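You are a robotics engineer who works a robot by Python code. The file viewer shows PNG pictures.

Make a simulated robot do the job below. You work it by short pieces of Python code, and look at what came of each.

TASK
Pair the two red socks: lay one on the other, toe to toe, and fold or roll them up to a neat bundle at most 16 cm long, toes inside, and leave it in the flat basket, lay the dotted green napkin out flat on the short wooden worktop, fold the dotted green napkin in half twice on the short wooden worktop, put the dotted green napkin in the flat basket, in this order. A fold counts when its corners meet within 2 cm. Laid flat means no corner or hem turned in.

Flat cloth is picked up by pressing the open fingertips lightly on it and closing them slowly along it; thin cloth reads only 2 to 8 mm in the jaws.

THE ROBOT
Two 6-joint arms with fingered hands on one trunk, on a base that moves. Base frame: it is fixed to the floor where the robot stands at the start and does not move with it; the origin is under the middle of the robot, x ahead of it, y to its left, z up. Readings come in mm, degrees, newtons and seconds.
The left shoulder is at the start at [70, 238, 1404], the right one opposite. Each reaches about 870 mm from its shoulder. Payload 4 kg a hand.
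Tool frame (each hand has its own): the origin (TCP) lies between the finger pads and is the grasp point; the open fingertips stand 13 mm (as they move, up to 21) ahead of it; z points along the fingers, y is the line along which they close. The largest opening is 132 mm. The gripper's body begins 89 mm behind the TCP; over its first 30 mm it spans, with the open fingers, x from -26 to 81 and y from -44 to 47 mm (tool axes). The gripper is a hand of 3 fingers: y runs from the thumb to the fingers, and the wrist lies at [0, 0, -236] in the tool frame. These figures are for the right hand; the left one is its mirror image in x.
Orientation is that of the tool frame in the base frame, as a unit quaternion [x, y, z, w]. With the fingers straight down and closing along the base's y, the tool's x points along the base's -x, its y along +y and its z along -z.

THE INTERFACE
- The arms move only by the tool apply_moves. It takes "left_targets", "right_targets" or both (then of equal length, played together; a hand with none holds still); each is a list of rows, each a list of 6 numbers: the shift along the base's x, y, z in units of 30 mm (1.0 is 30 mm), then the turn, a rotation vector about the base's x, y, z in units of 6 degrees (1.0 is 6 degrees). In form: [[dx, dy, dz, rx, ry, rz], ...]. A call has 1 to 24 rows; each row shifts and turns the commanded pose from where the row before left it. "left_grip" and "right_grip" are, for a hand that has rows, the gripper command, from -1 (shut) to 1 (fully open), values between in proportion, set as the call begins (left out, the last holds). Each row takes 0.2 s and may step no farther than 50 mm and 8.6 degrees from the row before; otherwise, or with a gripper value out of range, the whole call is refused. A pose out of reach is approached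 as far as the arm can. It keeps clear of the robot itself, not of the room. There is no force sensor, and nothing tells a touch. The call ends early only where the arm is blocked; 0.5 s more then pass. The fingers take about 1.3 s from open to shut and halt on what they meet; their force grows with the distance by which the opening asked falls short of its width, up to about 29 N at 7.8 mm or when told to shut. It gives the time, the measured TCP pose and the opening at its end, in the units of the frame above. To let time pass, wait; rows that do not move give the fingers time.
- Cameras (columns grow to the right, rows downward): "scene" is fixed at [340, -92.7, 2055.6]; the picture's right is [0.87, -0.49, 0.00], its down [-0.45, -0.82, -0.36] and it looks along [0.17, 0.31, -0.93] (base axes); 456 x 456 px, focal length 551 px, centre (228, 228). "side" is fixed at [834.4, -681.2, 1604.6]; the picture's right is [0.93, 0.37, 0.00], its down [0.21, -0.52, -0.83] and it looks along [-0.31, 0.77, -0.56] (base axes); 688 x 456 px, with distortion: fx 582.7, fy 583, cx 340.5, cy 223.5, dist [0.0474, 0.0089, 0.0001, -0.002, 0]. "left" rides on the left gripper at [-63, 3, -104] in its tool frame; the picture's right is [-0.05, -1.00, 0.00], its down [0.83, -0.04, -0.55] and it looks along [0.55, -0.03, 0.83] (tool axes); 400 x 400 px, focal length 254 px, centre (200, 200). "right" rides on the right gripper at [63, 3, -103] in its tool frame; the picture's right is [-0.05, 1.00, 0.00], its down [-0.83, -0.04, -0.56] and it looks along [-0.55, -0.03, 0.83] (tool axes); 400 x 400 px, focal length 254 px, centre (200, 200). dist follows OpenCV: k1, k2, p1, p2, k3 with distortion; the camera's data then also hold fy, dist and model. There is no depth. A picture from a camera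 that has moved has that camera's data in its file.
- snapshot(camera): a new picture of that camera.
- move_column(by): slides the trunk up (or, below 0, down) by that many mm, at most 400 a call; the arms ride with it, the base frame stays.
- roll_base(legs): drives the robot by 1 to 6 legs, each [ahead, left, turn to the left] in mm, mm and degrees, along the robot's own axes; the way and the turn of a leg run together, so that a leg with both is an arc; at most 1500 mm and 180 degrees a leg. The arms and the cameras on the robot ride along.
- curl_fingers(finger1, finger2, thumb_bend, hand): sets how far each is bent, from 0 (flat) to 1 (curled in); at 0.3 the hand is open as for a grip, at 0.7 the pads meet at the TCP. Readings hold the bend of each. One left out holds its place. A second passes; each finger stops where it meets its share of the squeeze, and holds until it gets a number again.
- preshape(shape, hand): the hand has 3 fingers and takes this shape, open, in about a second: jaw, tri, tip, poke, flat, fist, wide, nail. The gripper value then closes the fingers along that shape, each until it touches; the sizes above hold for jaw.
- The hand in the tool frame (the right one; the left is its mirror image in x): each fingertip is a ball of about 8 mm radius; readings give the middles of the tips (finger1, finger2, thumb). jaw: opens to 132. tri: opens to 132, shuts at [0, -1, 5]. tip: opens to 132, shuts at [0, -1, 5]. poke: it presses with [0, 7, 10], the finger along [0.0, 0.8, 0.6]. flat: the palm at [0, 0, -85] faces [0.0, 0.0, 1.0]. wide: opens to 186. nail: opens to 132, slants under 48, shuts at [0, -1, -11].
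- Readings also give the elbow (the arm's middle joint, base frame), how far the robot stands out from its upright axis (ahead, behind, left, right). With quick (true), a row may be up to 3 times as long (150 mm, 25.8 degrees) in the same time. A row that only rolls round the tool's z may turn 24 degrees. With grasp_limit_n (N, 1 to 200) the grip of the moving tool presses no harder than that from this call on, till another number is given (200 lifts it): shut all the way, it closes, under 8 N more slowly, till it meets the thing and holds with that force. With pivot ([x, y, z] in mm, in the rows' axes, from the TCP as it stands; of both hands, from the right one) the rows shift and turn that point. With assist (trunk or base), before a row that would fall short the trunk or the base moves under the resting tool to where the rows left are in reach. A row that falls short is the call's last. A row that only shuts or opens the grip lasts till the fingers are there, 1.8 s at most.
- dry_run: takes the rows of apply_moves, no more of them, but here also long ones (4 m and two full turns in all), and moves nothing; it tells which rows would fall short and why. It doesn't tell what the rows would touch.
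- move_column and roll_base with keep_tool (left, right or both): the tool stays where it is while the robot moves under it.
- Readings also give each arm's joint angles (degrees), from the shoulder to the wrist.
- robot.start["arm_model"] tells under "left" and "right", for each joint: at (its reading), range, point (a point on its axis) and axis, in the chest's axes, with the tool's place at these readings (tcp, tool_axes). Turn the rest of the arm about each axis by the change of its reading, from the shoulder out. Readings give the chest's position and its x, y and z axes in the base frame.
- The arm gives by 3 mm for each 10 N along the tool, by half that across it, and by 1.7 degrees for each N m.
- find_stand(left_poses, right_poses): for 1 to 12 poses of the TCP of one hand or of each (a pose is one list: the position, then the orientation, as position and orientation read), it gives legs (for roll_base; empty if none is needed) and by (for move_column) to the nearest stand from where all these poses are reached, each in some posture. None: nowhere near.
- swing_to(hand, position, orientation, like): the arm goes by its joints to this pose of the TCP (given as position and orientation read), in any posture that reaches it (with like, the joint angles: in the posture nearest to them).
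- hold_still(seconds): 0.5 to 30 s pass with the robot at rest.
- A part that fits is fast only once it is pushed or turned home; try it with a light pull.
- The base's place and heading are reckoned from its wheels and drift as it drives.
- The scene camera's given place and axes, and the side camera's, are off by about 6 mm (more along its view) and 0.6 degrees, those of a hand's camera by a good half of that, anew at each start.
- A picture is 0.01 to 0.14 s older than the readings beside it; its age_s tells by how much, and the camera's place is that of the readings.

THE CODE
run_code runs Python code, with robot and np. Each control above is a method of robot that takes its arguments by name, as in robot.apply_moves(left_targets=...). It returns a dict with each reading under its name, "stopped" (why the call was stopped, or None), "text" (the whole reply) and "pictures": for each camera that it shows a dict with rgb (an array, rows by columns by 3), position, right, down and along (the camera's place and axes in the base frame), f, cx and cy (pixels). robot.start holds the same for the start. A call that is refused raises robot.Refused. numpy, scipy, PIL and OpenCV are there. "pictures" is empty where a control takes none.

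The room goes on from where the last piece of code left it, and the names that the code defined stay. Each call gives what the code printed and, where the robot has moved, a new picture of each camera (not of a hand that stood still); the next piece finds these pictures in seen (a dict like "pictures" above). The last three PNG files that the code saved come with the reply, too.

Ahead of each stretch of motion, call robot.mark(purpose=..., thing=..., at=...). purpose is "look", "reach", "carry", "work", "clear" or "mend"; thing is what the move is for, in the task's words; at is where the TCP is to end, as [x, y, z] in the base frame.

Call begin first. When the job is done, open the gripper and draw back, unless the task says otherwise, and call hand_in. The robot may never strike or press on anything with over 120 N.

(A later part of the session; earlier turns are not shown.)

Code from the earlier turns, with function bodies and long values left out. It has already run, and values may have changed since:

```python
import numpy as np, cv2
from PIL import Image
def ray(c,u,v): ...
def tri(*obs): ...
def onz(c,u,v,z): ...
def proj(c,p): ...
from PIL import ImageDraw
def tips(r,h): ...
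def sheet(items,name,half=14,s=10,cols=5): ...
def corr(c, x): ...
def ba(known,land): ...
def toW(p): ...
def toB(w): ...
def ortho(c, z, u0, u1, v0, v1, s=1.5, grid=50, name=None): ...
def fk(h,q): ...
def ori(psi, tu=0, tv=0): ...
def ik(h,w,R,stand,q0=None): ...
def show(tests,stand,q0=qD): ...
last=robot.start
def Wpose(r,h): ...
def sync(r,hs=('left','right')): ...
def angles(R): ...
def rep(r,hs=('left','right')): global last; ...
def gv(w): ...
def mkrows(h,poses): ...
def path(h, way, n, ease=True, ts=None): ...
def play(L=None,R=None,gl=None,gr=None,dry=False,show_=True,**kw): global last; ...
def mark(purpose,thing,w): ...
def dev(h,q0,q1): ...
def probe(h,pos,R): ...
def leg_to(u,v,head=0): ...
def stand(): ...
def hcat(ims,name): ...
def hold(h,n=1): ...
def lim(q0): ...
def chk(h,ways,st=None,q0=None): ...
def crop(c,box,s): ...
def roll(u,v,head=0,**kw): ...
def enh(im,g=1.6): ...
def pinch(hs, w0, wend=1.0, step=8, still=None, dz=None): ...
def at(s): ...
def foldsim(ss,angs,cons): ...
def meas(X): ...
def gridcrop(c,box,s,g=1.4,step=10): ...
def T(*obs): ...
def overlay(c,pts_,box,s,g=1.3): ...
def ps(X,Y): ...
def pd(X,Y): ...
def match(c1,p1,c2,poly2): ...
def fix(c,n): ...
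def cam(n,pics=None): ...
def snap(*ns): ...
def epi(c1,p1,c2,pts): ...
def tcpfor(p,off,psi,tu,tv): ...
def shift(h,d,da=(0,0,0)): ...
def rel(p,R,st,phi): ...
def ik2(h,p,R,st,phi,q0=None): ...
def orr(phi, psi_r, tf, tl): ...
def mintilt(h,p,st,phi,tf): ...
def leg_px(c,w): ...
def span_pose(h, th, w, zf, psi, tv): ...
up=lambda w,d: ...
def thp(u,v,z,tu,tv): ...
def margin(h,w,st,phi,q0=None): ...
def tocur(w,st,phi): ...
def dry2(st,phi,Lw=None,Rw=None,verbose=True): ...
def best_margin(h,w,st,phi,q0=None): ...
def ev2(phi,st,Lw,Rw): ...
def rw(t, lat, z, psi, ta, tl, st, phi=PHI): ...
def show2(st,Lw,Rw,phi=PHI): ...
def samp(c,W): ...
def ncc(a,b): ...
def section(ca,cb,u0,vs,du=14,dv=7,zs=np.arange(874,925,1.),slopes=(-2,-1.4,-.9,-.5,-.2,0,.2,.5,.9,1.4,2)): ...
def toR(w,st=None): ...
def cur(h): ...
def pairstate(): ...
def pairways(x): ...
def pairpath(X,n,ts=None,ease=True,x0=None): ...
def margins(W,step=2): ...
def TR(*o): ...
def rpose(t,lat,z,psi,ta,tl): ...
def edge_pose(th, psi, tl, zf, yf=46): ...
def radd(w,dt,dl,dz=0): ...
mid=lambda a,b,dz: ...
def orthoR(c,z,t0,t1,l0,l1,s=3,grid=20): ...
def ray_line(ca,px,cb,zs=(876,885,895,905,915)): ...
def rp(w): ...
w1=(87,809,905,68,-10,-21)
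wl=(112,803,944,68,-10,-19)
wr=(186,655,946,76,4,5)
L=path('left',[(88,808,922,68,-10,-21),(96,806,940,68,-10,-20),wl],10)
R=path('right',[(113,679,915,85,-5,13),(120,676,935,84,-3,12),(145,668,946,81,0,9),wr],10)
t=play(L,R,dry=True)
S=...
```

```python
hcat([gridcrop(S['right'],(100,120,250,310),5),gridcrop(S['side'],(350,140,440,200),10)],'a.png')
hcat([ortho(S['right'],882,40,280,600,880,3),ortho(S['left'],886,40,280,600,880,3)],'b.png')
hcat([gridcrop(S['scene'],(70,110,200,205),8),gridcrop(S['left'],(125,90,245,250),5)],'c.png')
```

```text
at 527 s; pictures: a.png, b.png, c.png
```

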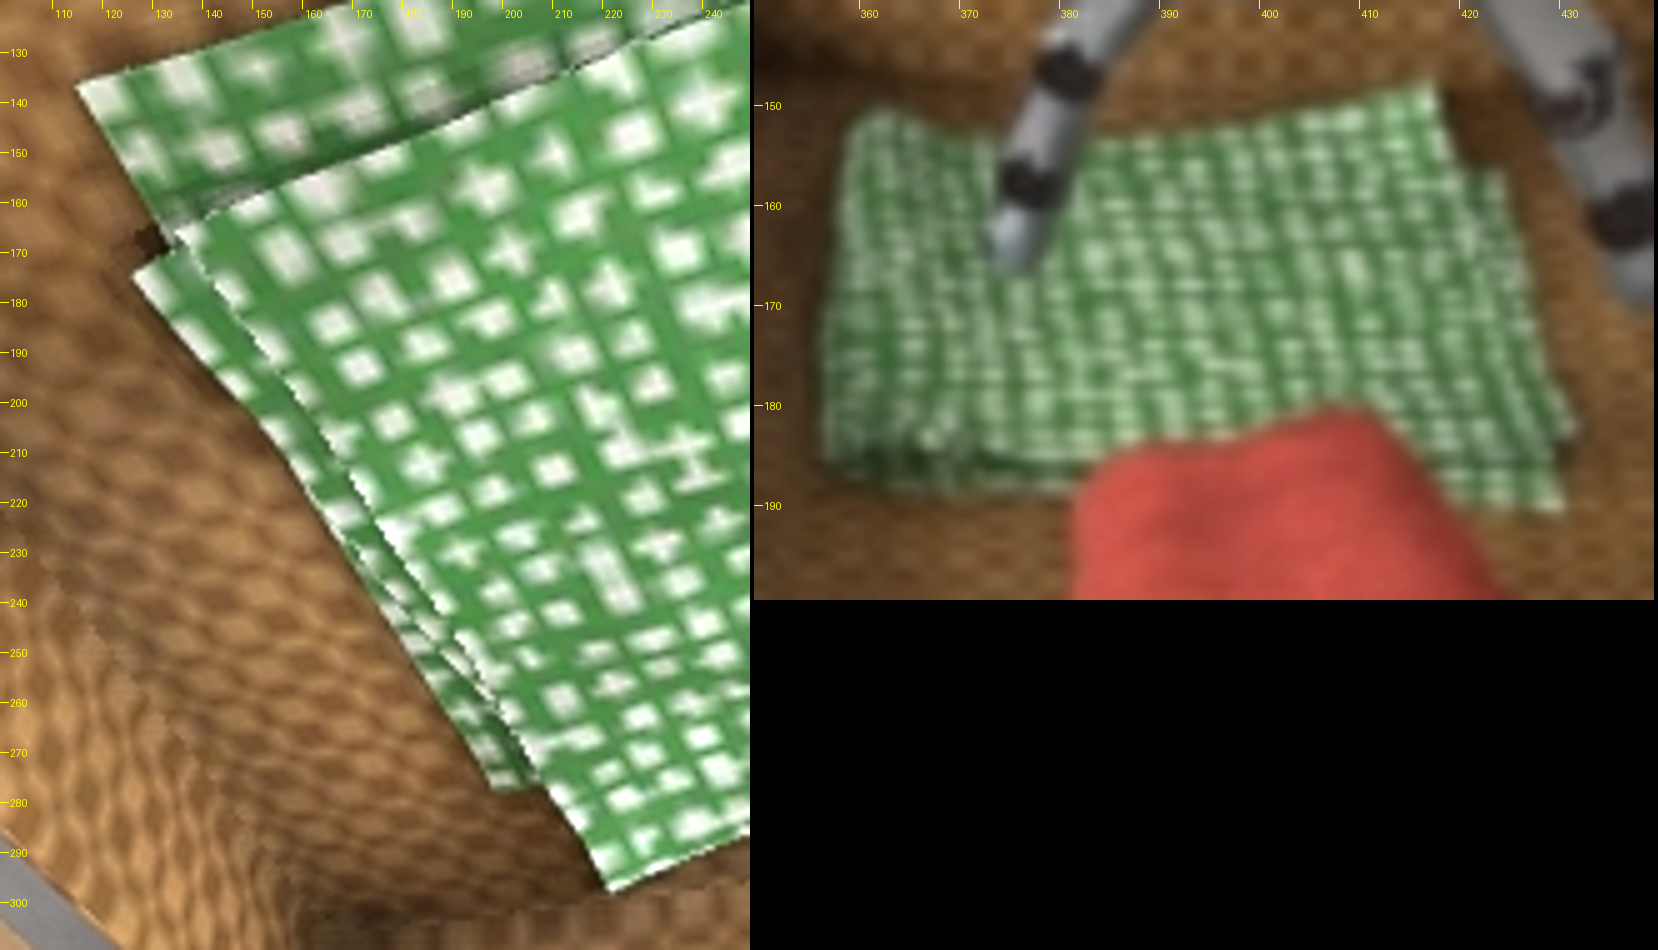

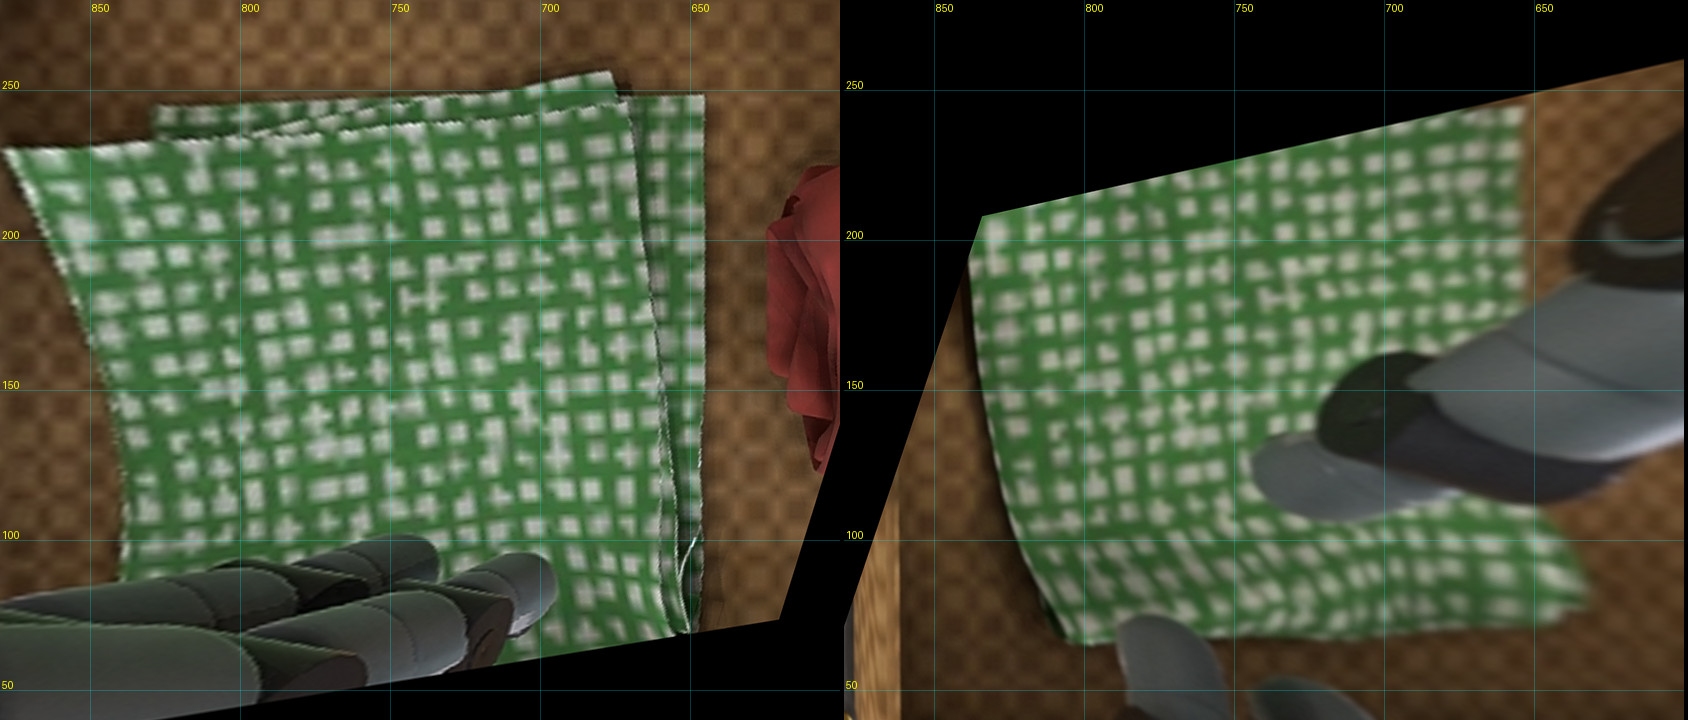

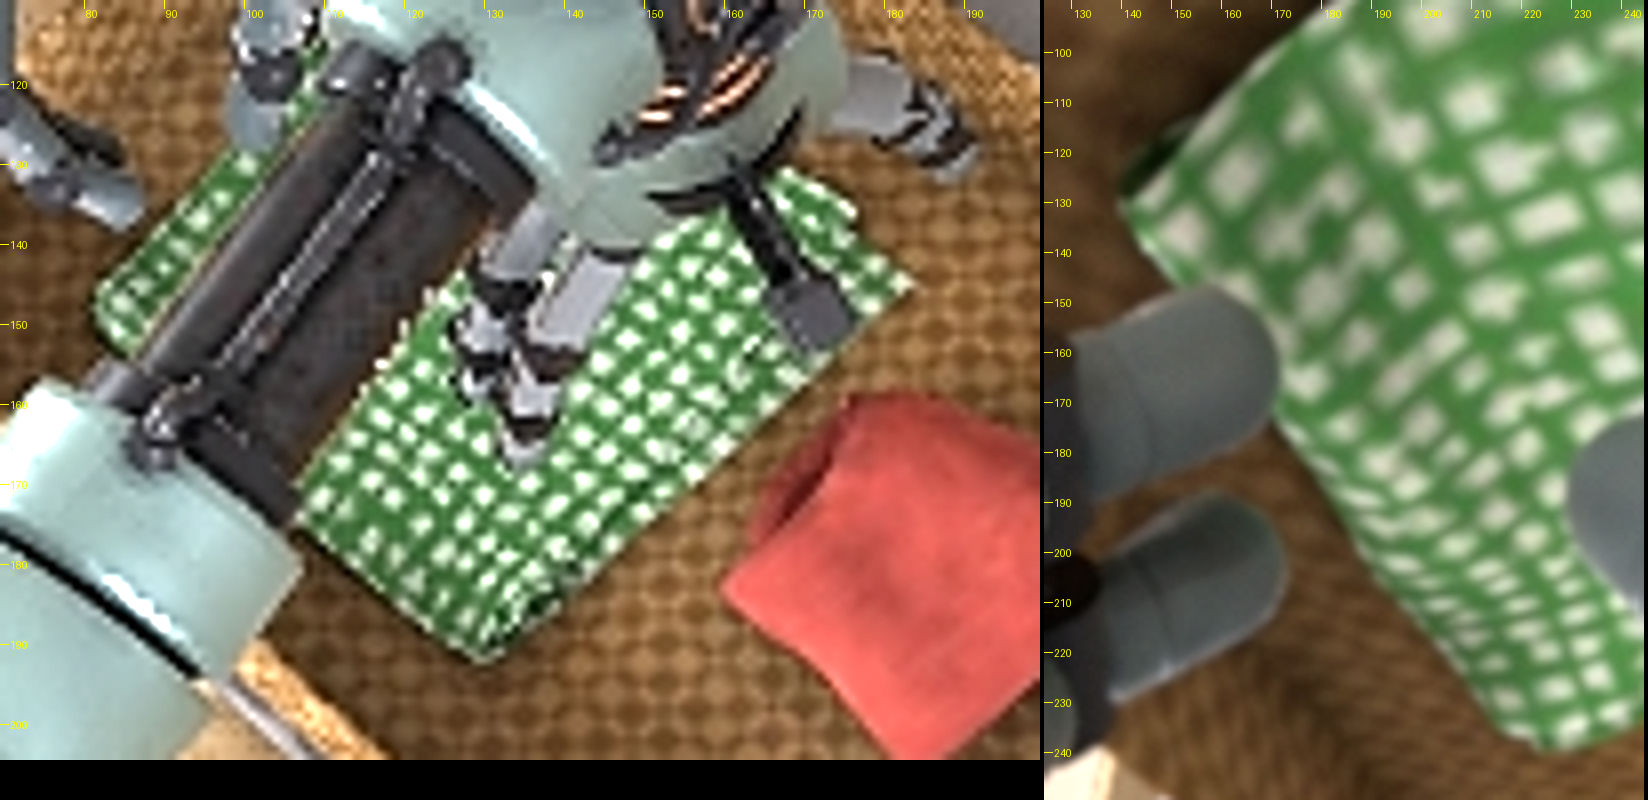

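```python
r_,sd,sc,l_=S['right'],S['side'],S['scene'],S['left']
print('Bhem',T((r_,114.8,136.3),(sd,430.3,190.5),(sc,183.8,145.2)), toW(onz(r_,114.8,136.3,880)) if True else 0)
print('T2hem',T((r_,126,174),(sd,432,183),(sc,176.5,135.5)))
print('T1hem',toW(onz(r_,134,166,886)))
print('Btube',T((r_,198,277.5),(sd,424,156.5)))
print('Ttube',T((r_,221.5,297.8),(sd,417.3,147.5)))
print('nearleft',T((l_,139.5,131),(sd,360,151),(sc,81.3,148)))
print('nearright',T((l_,225,240),(sd,356.5,185),(sc,129.5,192)))
for h in('left','right'): print(h,toW(S[h]['position']), S[h].keys())
```

```text
Bhem (array([243.9, 643.6, 881. ]), [4.3, 1.9, 2.5]) [249.2 645.8 880. ]
T2hem (array([249.1, 672.5, 885.8]), [4.0, 2.0, 2.3])
T1hem [244.4 669.1 886. ]
Btube (array([237.5, 810.8, 888.9]), [4.5, 4.5])
Ttube (array([218.6, 832.1, 903.8]), [3.8, 3.8])
nearleft (array([ 66. , 810.9, 893.8]), [4.1, 1.9, 2.5])
nearright (array([ 68.9, 641.9, 889.5]), [12.1, 5.7, 6.9])
left [ 149.2  896.6 1020. ] dict_keys(['position', 'right', 'down', 'along', 'f', 'cx', 'cy', 'age_s', 'rgb'])
right [ 162.4  586.2 1045.7] dict_keys(['position', 'right', 'down', 'along', 'f', 'cx', 'cy', 'age_s', 'rgb'])
at 527 s; pictures: none, as the robot has not moved
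```

```python
def over(c,box,s,pts):
    im=enh(crop(c,box,s),1.4);d=ImageDraw.Draw(im)
    for p in pts:
        x,y=proj(c,np.array([p]))[0];dist=(np.array(p)-c['position'])@c['along'];rr=8*c['f']/dist*s
        X,Y=(x-box[0]+.5)*s,(y-box[1]+.5)*s;d.ellipse((X-rr,Y-rr,X+rr,Y+rr),outline=(255,255,0))
    return im
P=list(tips(last,'left'))+list(tips(last,'right'))
print(P[0])
hcat([over(sc,(70,105,205,180),8,P),over(sd,(350,120,450,180),8,P)],'a.png')
hcat([over(r_,(0,100,400,400),2,P),over(l_,(100,100,400,400),2,P)],'b.png')
```

```text
[389.2 656.1 937.3]
at 527 s; pictures: a.png, b.png
```

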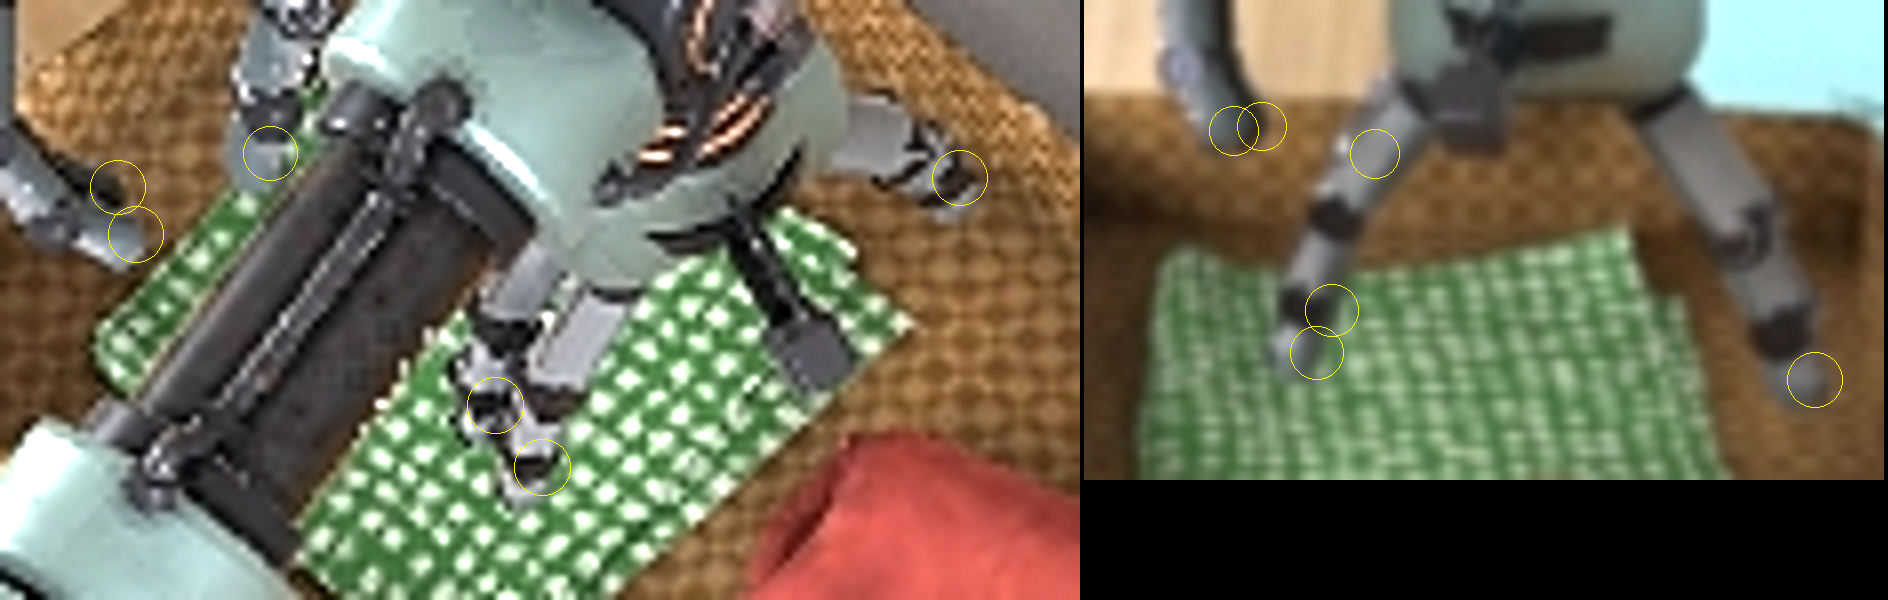

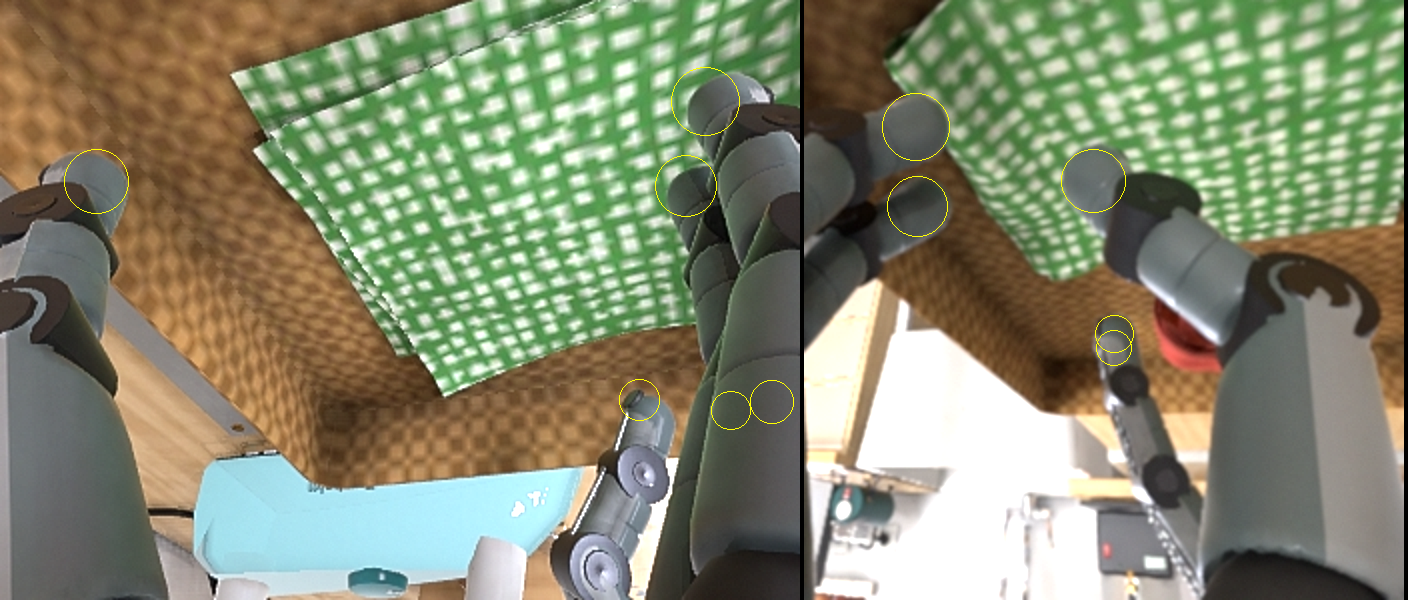

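```python
DR=np.array([-1.,-1,0])
OTH=np.array([0,-75,4.]);OFL=np.array([-12,21.5,9.])
print(last['left_fingertips'],last['right_fingertips'])
OFL=np.array(last['left_fingertips'][0]);OTH=np.array(last['right_fingertips'][2])
wr=tcpfor((230,641,891),OTH,76,-1,4.5)
wl=tcpfor((112,801,898),OFL,68,-9,-21)
wl2=tcpfor((133,795,890),OFL,62,-6,-23)
print(wr,wl,wl2)
L=path('left',[up(wl,18),wl],7);R=path('right',[up(wr,20),wr],7)
t=play(L+path('left',[wl,wl2],2)[-1:],R,dry=True)
mark('mend','dotted green napkin',wl)
if 'every row' in t['text']:
    play(L,R)
    S=snap('left','scene','side','right')
    hcat([Image.fromarray(S['left']['rgb']).resize((800,800),Image.BICUBIC),Image.fromarray(S['right']['rgb']).resize((800,800),Image.BICUBIC)],'a.png')
    hcat([ortho(S['right'],882,40,280,600,880,3),ortho(S['side'],885,40,280,600,880,3)],'b.png')
    print(last['left_fingertips'],last['right_fingertips'])
```

```text
[[-12.2, 22.1, 5.6], [11.5, 22.8, 6.3], [-0.3, -22.2, 4.0]] [[11.5, 73.3, 5.0], [-12.1, 75.0, 5.0], [-0.4, -74.7, 4.1]]
(157.5, 658.3, 897.7, 76, -1, 4.5) (129.1, 784.3, 907.7, 68, -9, -21) (147.7, 777.4, 902.0, 62, -6, -23)
every row is in reach
left fingertips at the last pose, as now bent (base frame): [[433.0, 643.0, 892.0], [429.0, 621.0, 900.0], [475.0, 625.0, 901.0]]
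right fingertips at the last pose, as now bent (base frame): [[425.0, 504.0, 894.0], [424.0, 528.0, 896.0], [573.0, 525.0, 891.0]]
t 528.7 stopped None chest [-458.5  749.1 1365.3]
  left [127.6 783.6 907.7] [ 68.   -9.2 -20.8] err [-1.5 -0.7  0. ] w 26.8 q [47, -13, 0, 39, 13, -93, 167] bend [0.61, 0.62, 0.62]
     tips [[110.4, 800.4, 898.1], [101.6, 780.1, 906.6], [147.6, 774.1, 903.6]]
  right [158.4 658.7 897.6] [76.  -0.7  4.3] err [ 0.9  0.4 -0.1] w 131.8 q [43, -12, 0, 48, -4, -91, -156] bend [0.3, 0.3, 0.3]
     tips [[84.4, 665.7, 894.0], [88.5, 688.9, 895.7], [230.9, 641.4, 891.3]]
[[-12.2, 22.1, 5.6], [11.5, 22.8, 6.3], [-0.3, -22.2, 4.0]] [[11.5, 73.3, 5.0], [-12.1, 75.0, 5.0], [-0.4, -74.7, 4.1]]
at 529 s; pictures: scene, right, left, side, a.png, b.png
```

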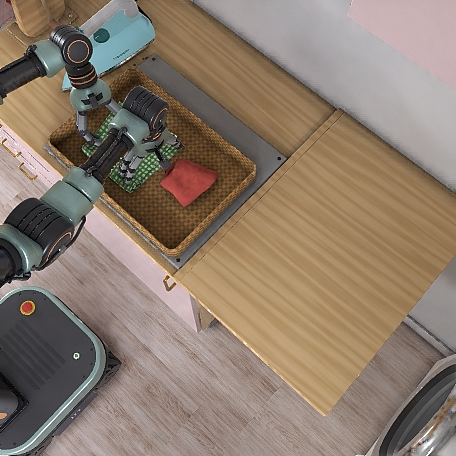

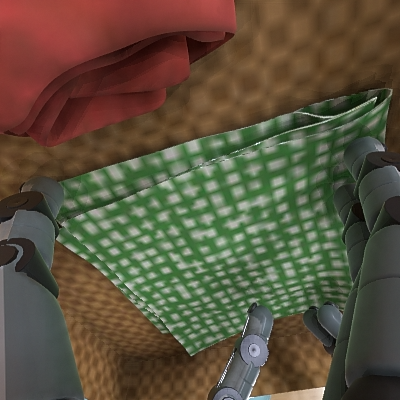

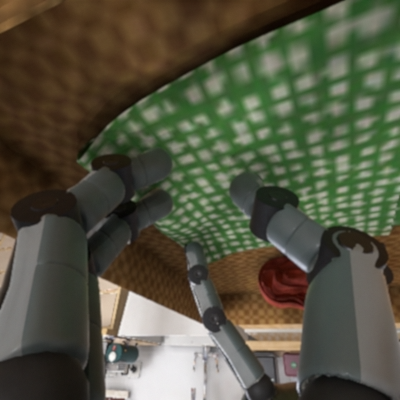

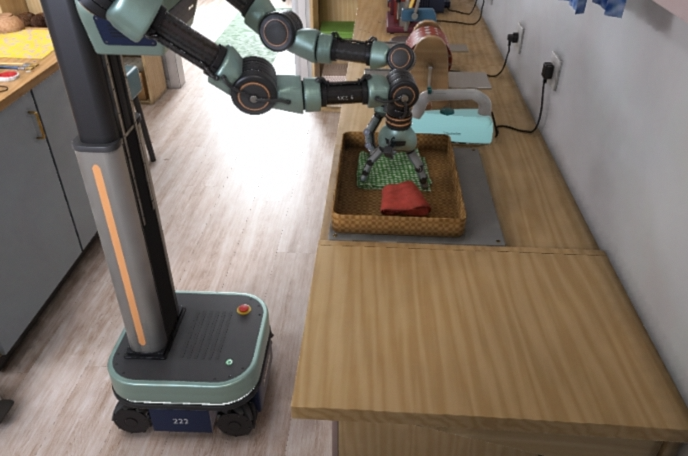

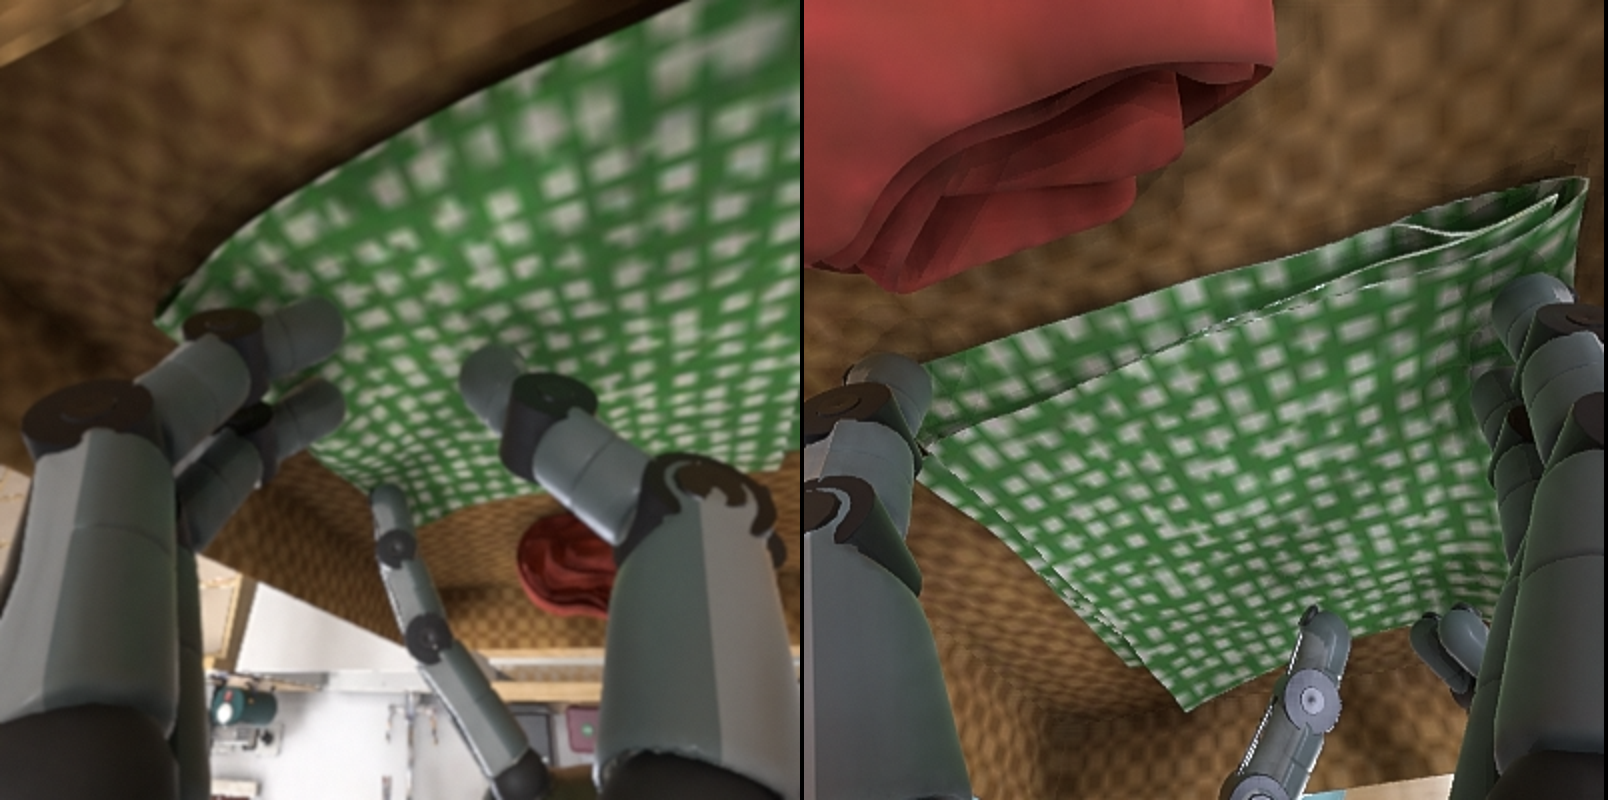

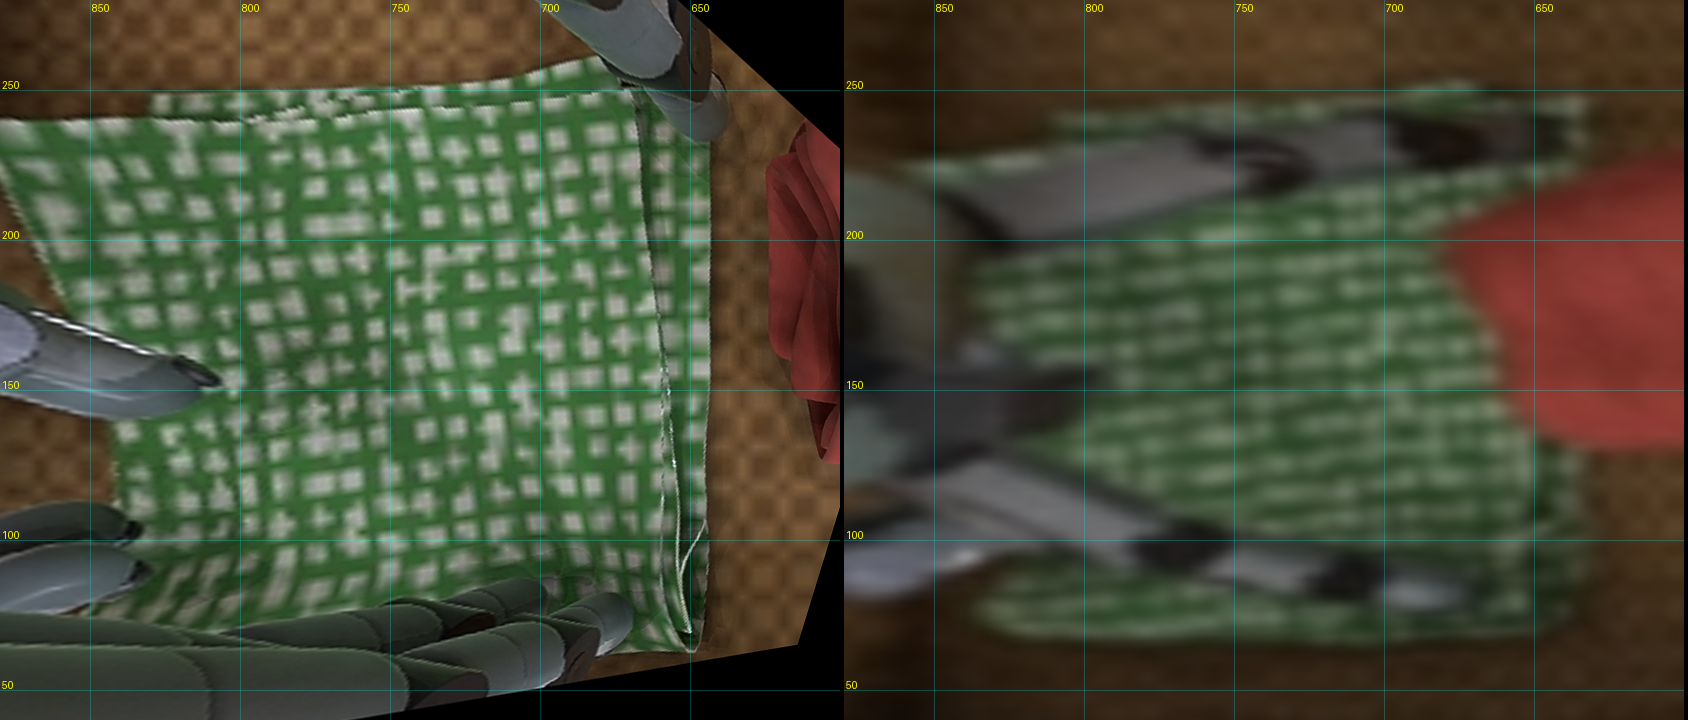

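```python
wr=tcpfor((229.5,641,886),OTH,76,-1,4.5)
wl=tcpfor((112,801,890.5),OFL,68,-9,-21)
wl1=tcpfor((123,798,890.5),OFL,65,-7.5,-21.5)
L=path('left',[wl],3);R=path('right',[wr],3)
mark('work','dotted green napkin',wl1)
play(L,R);print(last['left_fingertips'],last['right_fingertips'])
L=path('left',[wl1],4)
t=play(L,dry=True)
if 'every row' in t['text']:
    play(L)
    S=snap('left','scene','side','right')
    hcat([Image.fromarray(S['left']['rgb']).resize((800,800),Image.BICUBIC),Image.fromarray(S['right']['rgb']).resize((800,800),Image.BICUBIC)],'a.png')
    hcat([ortho(S['right'],882,40,280,600,880,3),ortho(S['side'],885,40,280,600,880,3)],'b.png')
    print(last['left_fingertips'],last['right_fingertips'])
```

```text
t 529.7 stopped None chest [-458.7  749.2 1365.4]
  left [130.6 785.6 901.4] [ 68.1  -9.2 -20.8] err [1.5 1.3 1.2] w 26.8 q [49, -13, 0, 35, 14, -90, 166] bend [0.61, 0.62, 0.62]
     tips [[113.5, 802.3, 891.8], [104.6, 782.0, 900.3], [150.7, 776.1, 897.3]]
  right [158.1 657.7 893.3] [76.  -0.7  4.3] err [ 1.1 -0.6  0.6] w 131.9 q [43, -12, 0, 47, -4, -91, -157] bend [0.3, 0.3, 0.3]
     tips [[84.1, 664.6, 889.7], [88.2, 687.9, 891.4], [230.6, 640.4, 887.0]]
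[[-12.2, 22.1, 5.6], [11.5, 22.8, 6.3], [-0.3, -22.2, 4.0]] [[11.5, 73.3, 5.0], [-12.1, 75.0, 5.0], [-0.4, -74.7, 4.1]]
every row is in reach
left fingertips at the last pose, as now bent (base frame): [[423.0, 643.0, 892.0], [420.0, 621.0, 900.0], [466.0, 627.0, 899.0]]
t 530.9 stopped None chest [-458.8  749.1 1365.4]
  left [140.  781.6 901.6] [ 64.9  -7.5 -21.5] err [1.  0.9 0.4] w 26.8 q [50, -13, 0, 34, 14, -88, 163] bend [0.61, 0.62, 0.62]
     tips [[124.1, 798.9, 890.8], [113.9, 779.2, 899.3], [159.7, 771.1, 898.7]]
[[-12.2, 22.1, 5.6], [11.5, 22.8, 6.3], [-0.3, -22.2, 4.0]] [[11.5, 73.3, 5.0], [-12.1, 75.0, 5.0], [-0.4, -74.7, 4.1]]
at 531 s; pictures: scene, right, left, side, a.png, b.png
```

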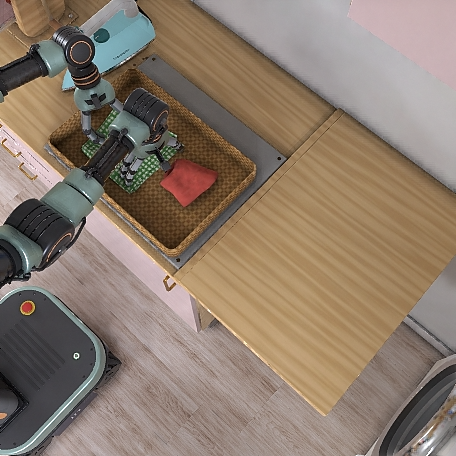

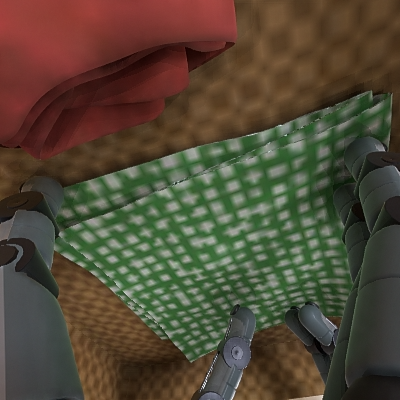

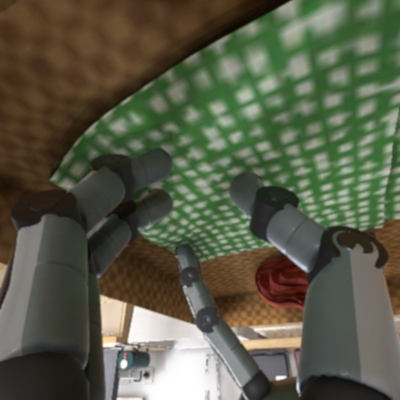

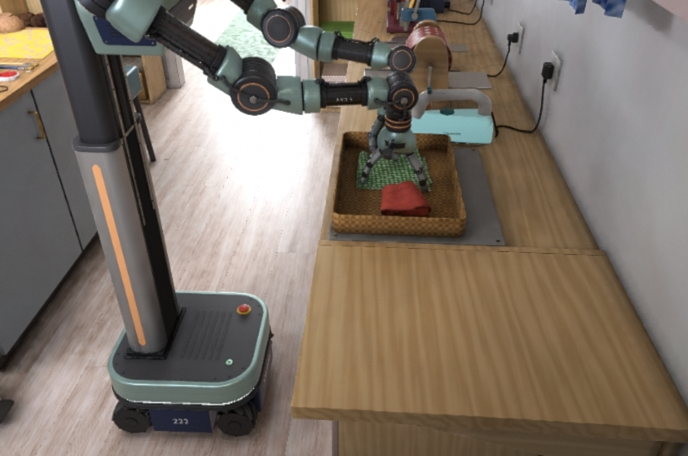

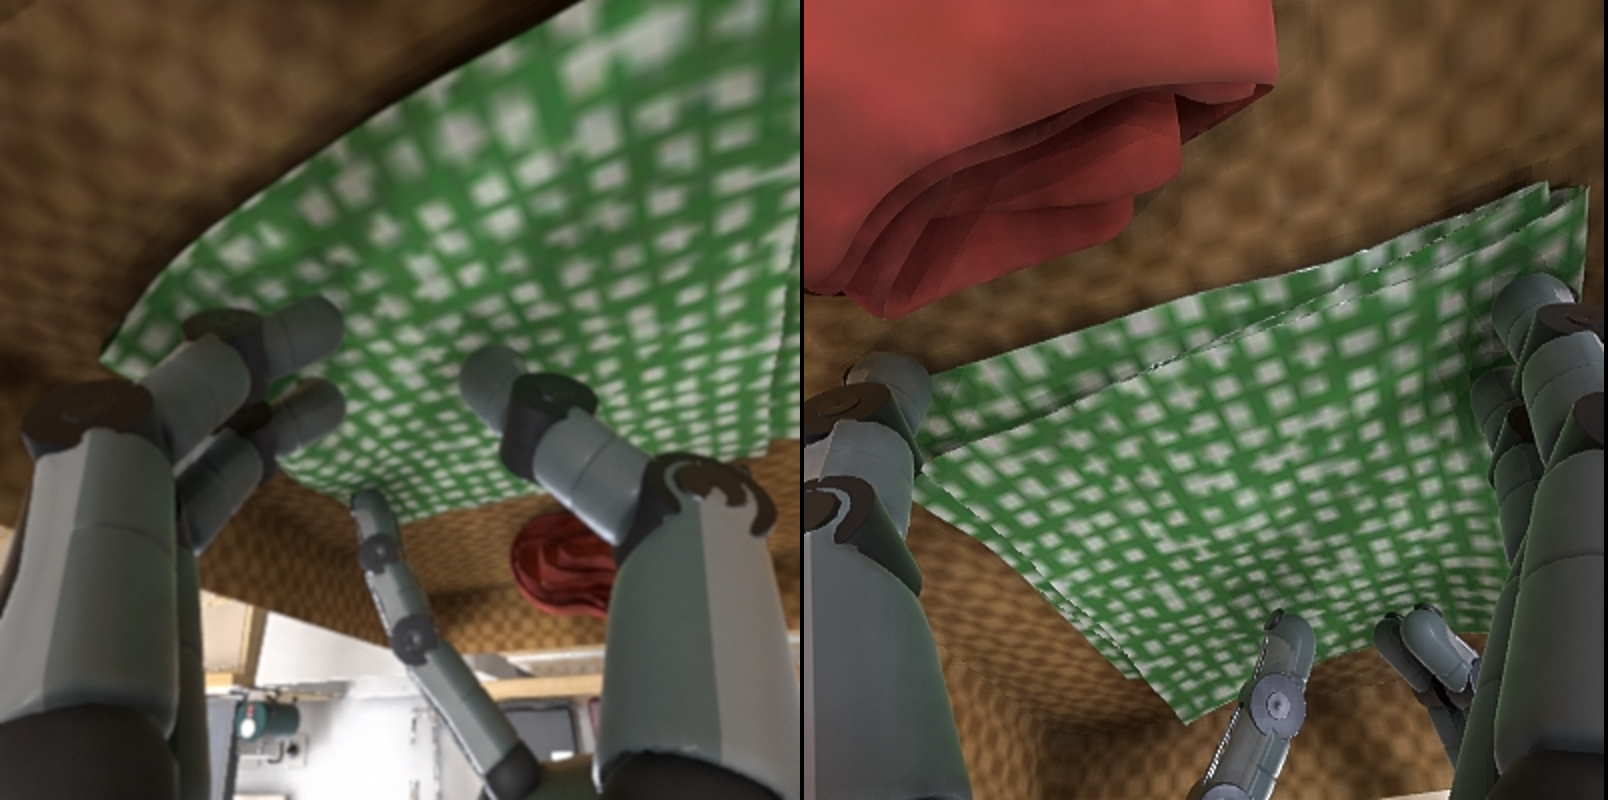

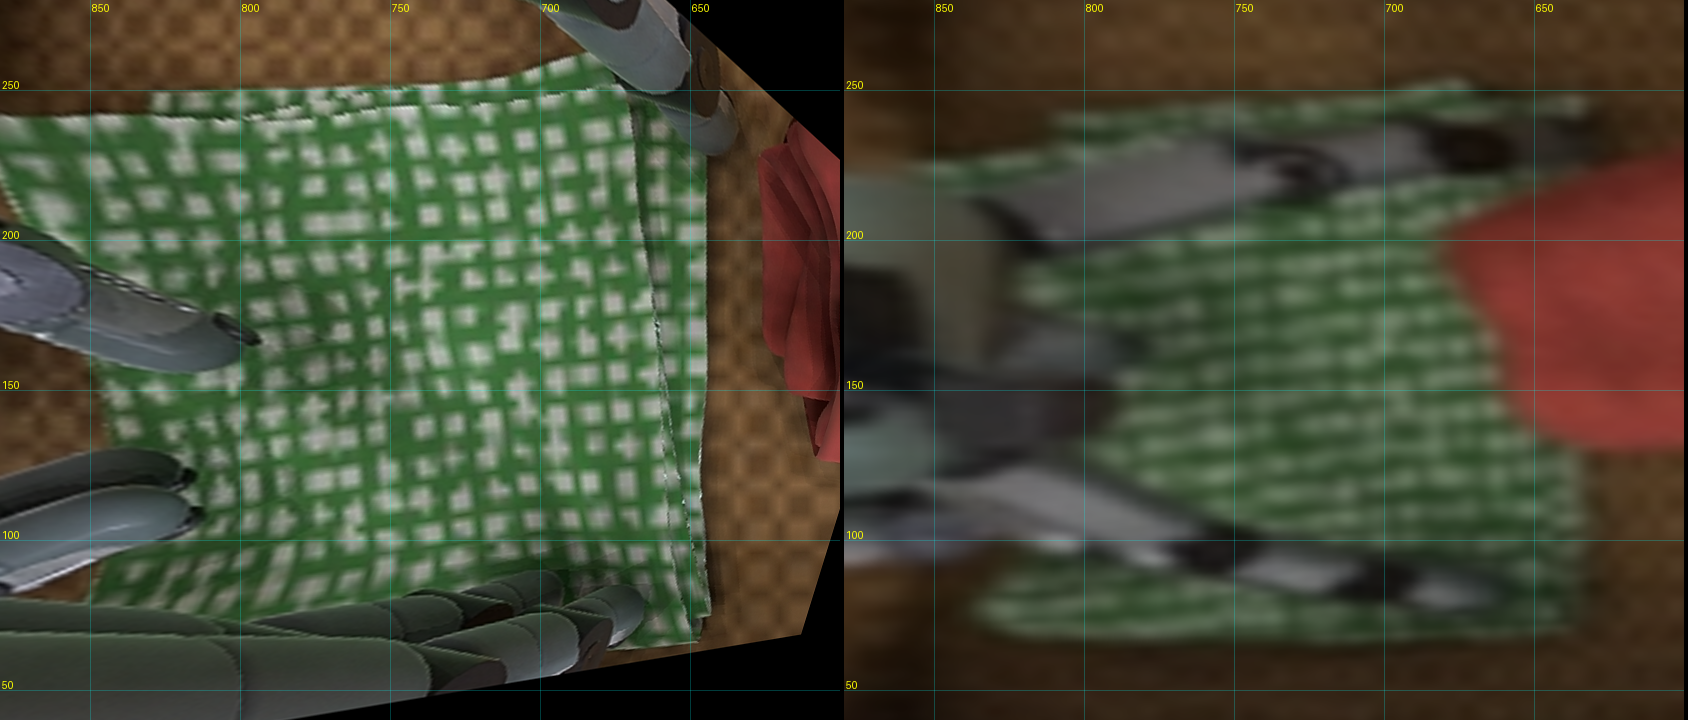

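```python
from scipy.ndimage import gaussian_filter
def hmatch(c1,c2,box,zs,sh=6):
    out=[]
    for z in zs:
        u0,u1,v0,v1=box
        A=np.array(ortho(c1,z,u0-sh,u1+sh,v0-sh,v1+sh,2,grid=0).convert('L'),np.float32);B=np.array(ortho(c2,z,u0,u1,v0,v1,2,grid=0).convert('L'),np.float32)
        A-=gaussian_filter(A,10);B-=gaussian_filter(B,10)
        m=cv2.matchTemplate(A,B,cv2.TM_CCOEFF_NORMED);i=np.unravel_index(m.argmax(),m.shape)
        out.append((z,round(float(m.max()),2),(i[0]/2-sh,i[1]/2-sh),round(float(m[2*sh,2*sh]),2)))
    return out
r2=S['right']
print('floor right of hem',hmatch(r_,r2,(90,170,624,640),range(870,886,2),4))
print('floor far',hmatch(r_,r2,(262,292,720,800),range(870,886,2),4))
print('cloth mid',hmatch(r_,r2,(120,200,690,750),range(876,892,2),4))
print('cloth left by left cam',hmatch(l_,S['left'],(165,200,770,815),range(878,896,2),4))
```

```text
floor right of hem [(870, 0.87, (np.float64(3.0), np.float64(0.0)), 0.3), (872, 0.88, (np.float64(3.0), np.float64(0.0)), 0.36), (874, 0.89, (np.float64(2.5), np.float64(0.0)), 0.41), (876, 0.89, (np.float64(2.5), np.float64(-0.5)), 0.46), (878, 0.9, (np.float64(2.0), np.float64(-0.5)), 0.51), (880, 0.91, (np.float64(2.0), np.float64(-0.5)), 0.55), (882, 0.91, (np.float64(2.0), np.float64(-1.0)), 0.58), (884, 0.91, (np.float64(1.5), np.float64(-1.0)), 0.61)]
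floor far [(870, 0.22, (np.float64(0.0), np.float64(-4.0)), 0.02), (872, 0.35, (np.float64(-0.5), np.float64(-4.0)), -0.13), (874, 0.46, (np.float64(4.0), np.float64(3.0)), -0.34), (876, 0.66, (np.float64(4.0), np.float64(2.0)), -0.43), (878, 0.87, (np.float64(4.0), np.float64(1.0)), -0.39), (880, 0.94, (np.float64(4.0), np.float64(0.0)), -0.08), (882, 0.94, (np.float64(3.0), np.float64(-1.0)), 0.35), (884, 0.92, (np.float64(2.0), np.float64(-1.5)), 0.52)]
cloth mid [(876, 0.85, (np.float64(4.0), np.float64(3.0)), -0.15), (878, 0.88, (np.float64(4.0), np.float64(2.5)), -0.04), (880, 0.9, (np.float64(4.0), np.float64(1.5)), 0.1), (882, 0.93, (np.float64(3.5), np.float64(1.0)), 0.25), (884, 0.95, (np.float64(3.0), np.float64(0.5)), 0.38), (886, 0.96, (np.float64(2.5), np.float64(-0.5)), 0.47), (888, 0.97, (np.float64(2.0), np.float64(-1.0)), 0.49), (890, 0.96, (np.float64(1.5), np.float64(-2.0)), 0.42)]
cloth left by left cam [(878, 0.97, (np.float64(-1.5), np.float64(-1.0)), 0.68), (880, 0.96, (np.float64(-1.0), np.float64(-0.5)), 0.79), (882, 0.96, (np.float64(-0.5), np.float64(-0.5)), 0.89), (884, 0.94, (np.float64(-0.5), np.float64(0.0)), 0.93), (886, 0.91, (np.float64(0.0), np.float64(0.5)), 0.9), (888, 0.9, (np.float64(0.5), np.float64(0.5)), 0.84), (890, 0.86, (np.float64(1.0), np.float64(1.0)), 0.68), (892, 0.85, (np.float64(1.0), np.float64(1.5)), 0.5), (894, 0.82, (np.float64(1.5), np.float64(2.5)), 0.3)]
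at 531 s; pictures: none, as the robot has not moved
```

```python
wr=tcpfor((229.5,641.5,884.2),OTH,76,-1,4.5)
wl=tcpfor((123,799,888),OFL,65,-7.5,-21.5)
L=path('left',[wl],2);R=path('right',[wr],2)
play(L,R);print(last['left_fingertips'],last['right_fingertips'])
S=snap('left','right')
hcat([Image.fromarray(S['left']['rgb']).resize((800,800),Image.BICUBIC),Image.fromarray(S['right']['rgb']).resize((800,800),Image.BICUBIC)],'a.png')
```

```text
t 531.9 stopped None chest [-456.5  748.4 1365.3]
  left [138.7 782.5 898.4] [ 64.9  -7.5 -21.5] err [-0.3  0.8 -0.3] w 26.8 q [50, -13, 0, 33, 14, -87, 162] bend [0.62, 0.62, 0.62]
     tips [[122.8, 799.8, 887.6], [112.6, 780.1, 896.1], [158.5, 772.0, 895.5]]
  right [158.  657.7 892.1] [76.  -0.8  4.7] err [ 1.  -1.1  1.2] w 130.9 q [43, -12, 0, 47, -4, -90, -157] bend [0.3, 0.3, 0.3]
     tips [[84.4, 663.8, 889.2], [88.1, 687.9, 890.5], [230.5, 640.4, 885.6]]
[[-12.2, 22.1, 5.6], [11.5, 22.8, 6.3], [-0.3, -22.2, 4.0]] [[12.2, 72.7, 4.4], [-12.1, 75.0, 5.0], [-0.4, -74.7, 4.1]]
at 532 s; pictures: scene, left, side, a.png
```

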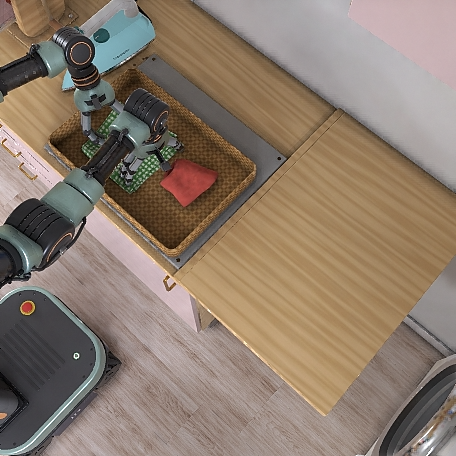

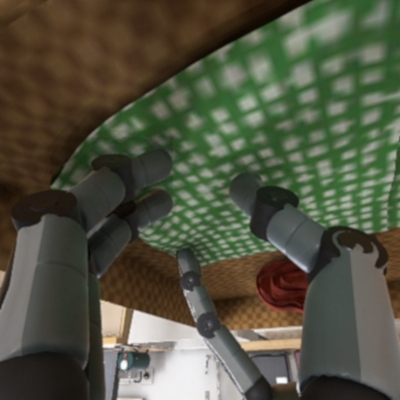

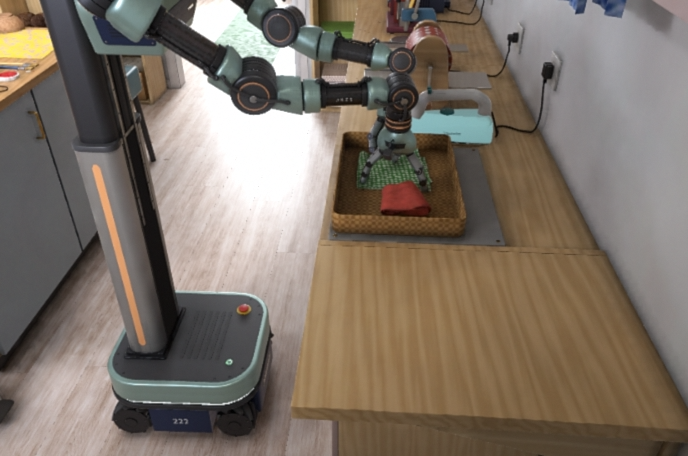

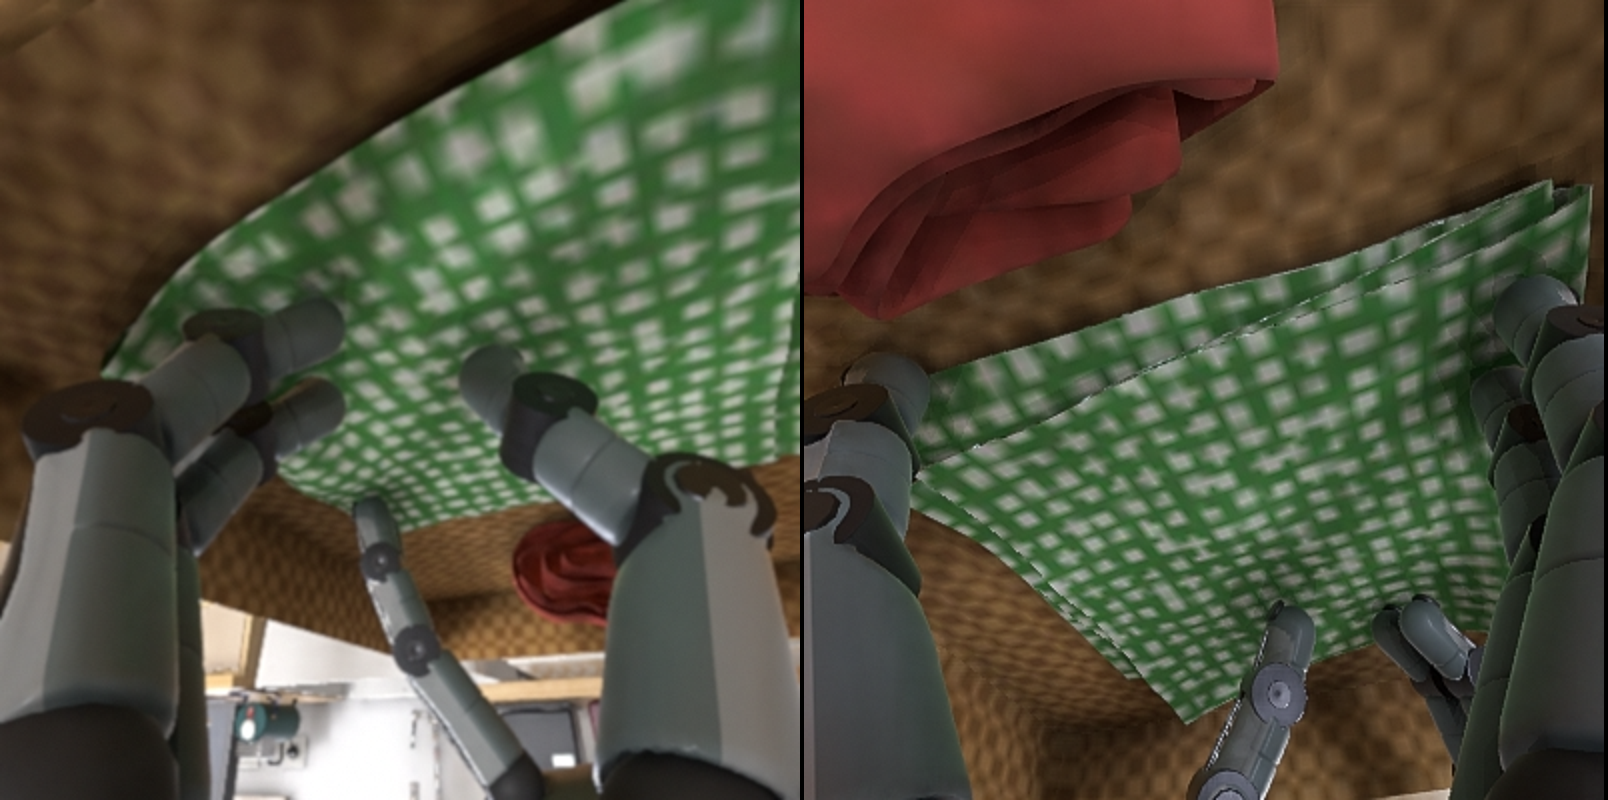

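```python
r3=S['right']
wl1=tcpfor((134,795,887.6),OFL,62,-6,-22.5)
L=path('left',[wl1],4)
t=play(L,dry=True)
if 'every row' in t['text']:
    play(L)
    S=snap('left','scene','side','right')
    hcat([Image.fromarray(S['left']['rgb']).resize((800,800),Image.BICUBIC),Image.fromarray(S['right']['rgb']).resize((800,800),Image.BICUBIC)],'a.png')
    hcat([ortho(r3,885,40,280,600,880,3),ortho(S['right'],885,40,280,600,880,3)],'b.png')
    print(last['left_fingertips'],last['right_fingertips'])
```

```text
every row is in reach
left fingertips at the last pose, as now bent (base frame): [[434.0, 643.0, 889.0], [430.0, 621.0, 897.0], [476.0, 626.0, 899.0]]
t 533.2 stopped None chest [-456.7  748.5 1365.3]
  left [149.4 777.4 899.6] [ 62.   -6.2 -22.4] err [0.7 0.1 0.2] w 26.9 q [52, -12, 0, 29, 15, -84, 159] bend [0.62, 0.62, 0.62]
     tips [[134.6, 795.1, 887.8], [123.3, 776.1, 896.3], [168.8, 766.1, 897.7]]
[[-12.2, 22.1, 5.6], [11.5, 22.8, 6.3], [-0.3, -22.2, 4.0]] [[12.6, 75.5, 5.2], [-12.1, 75.0, 5.0], [-0.4, -74.7, 4.1]]
at 533 s; pictures: scene, left, side, a.png, b.png
```

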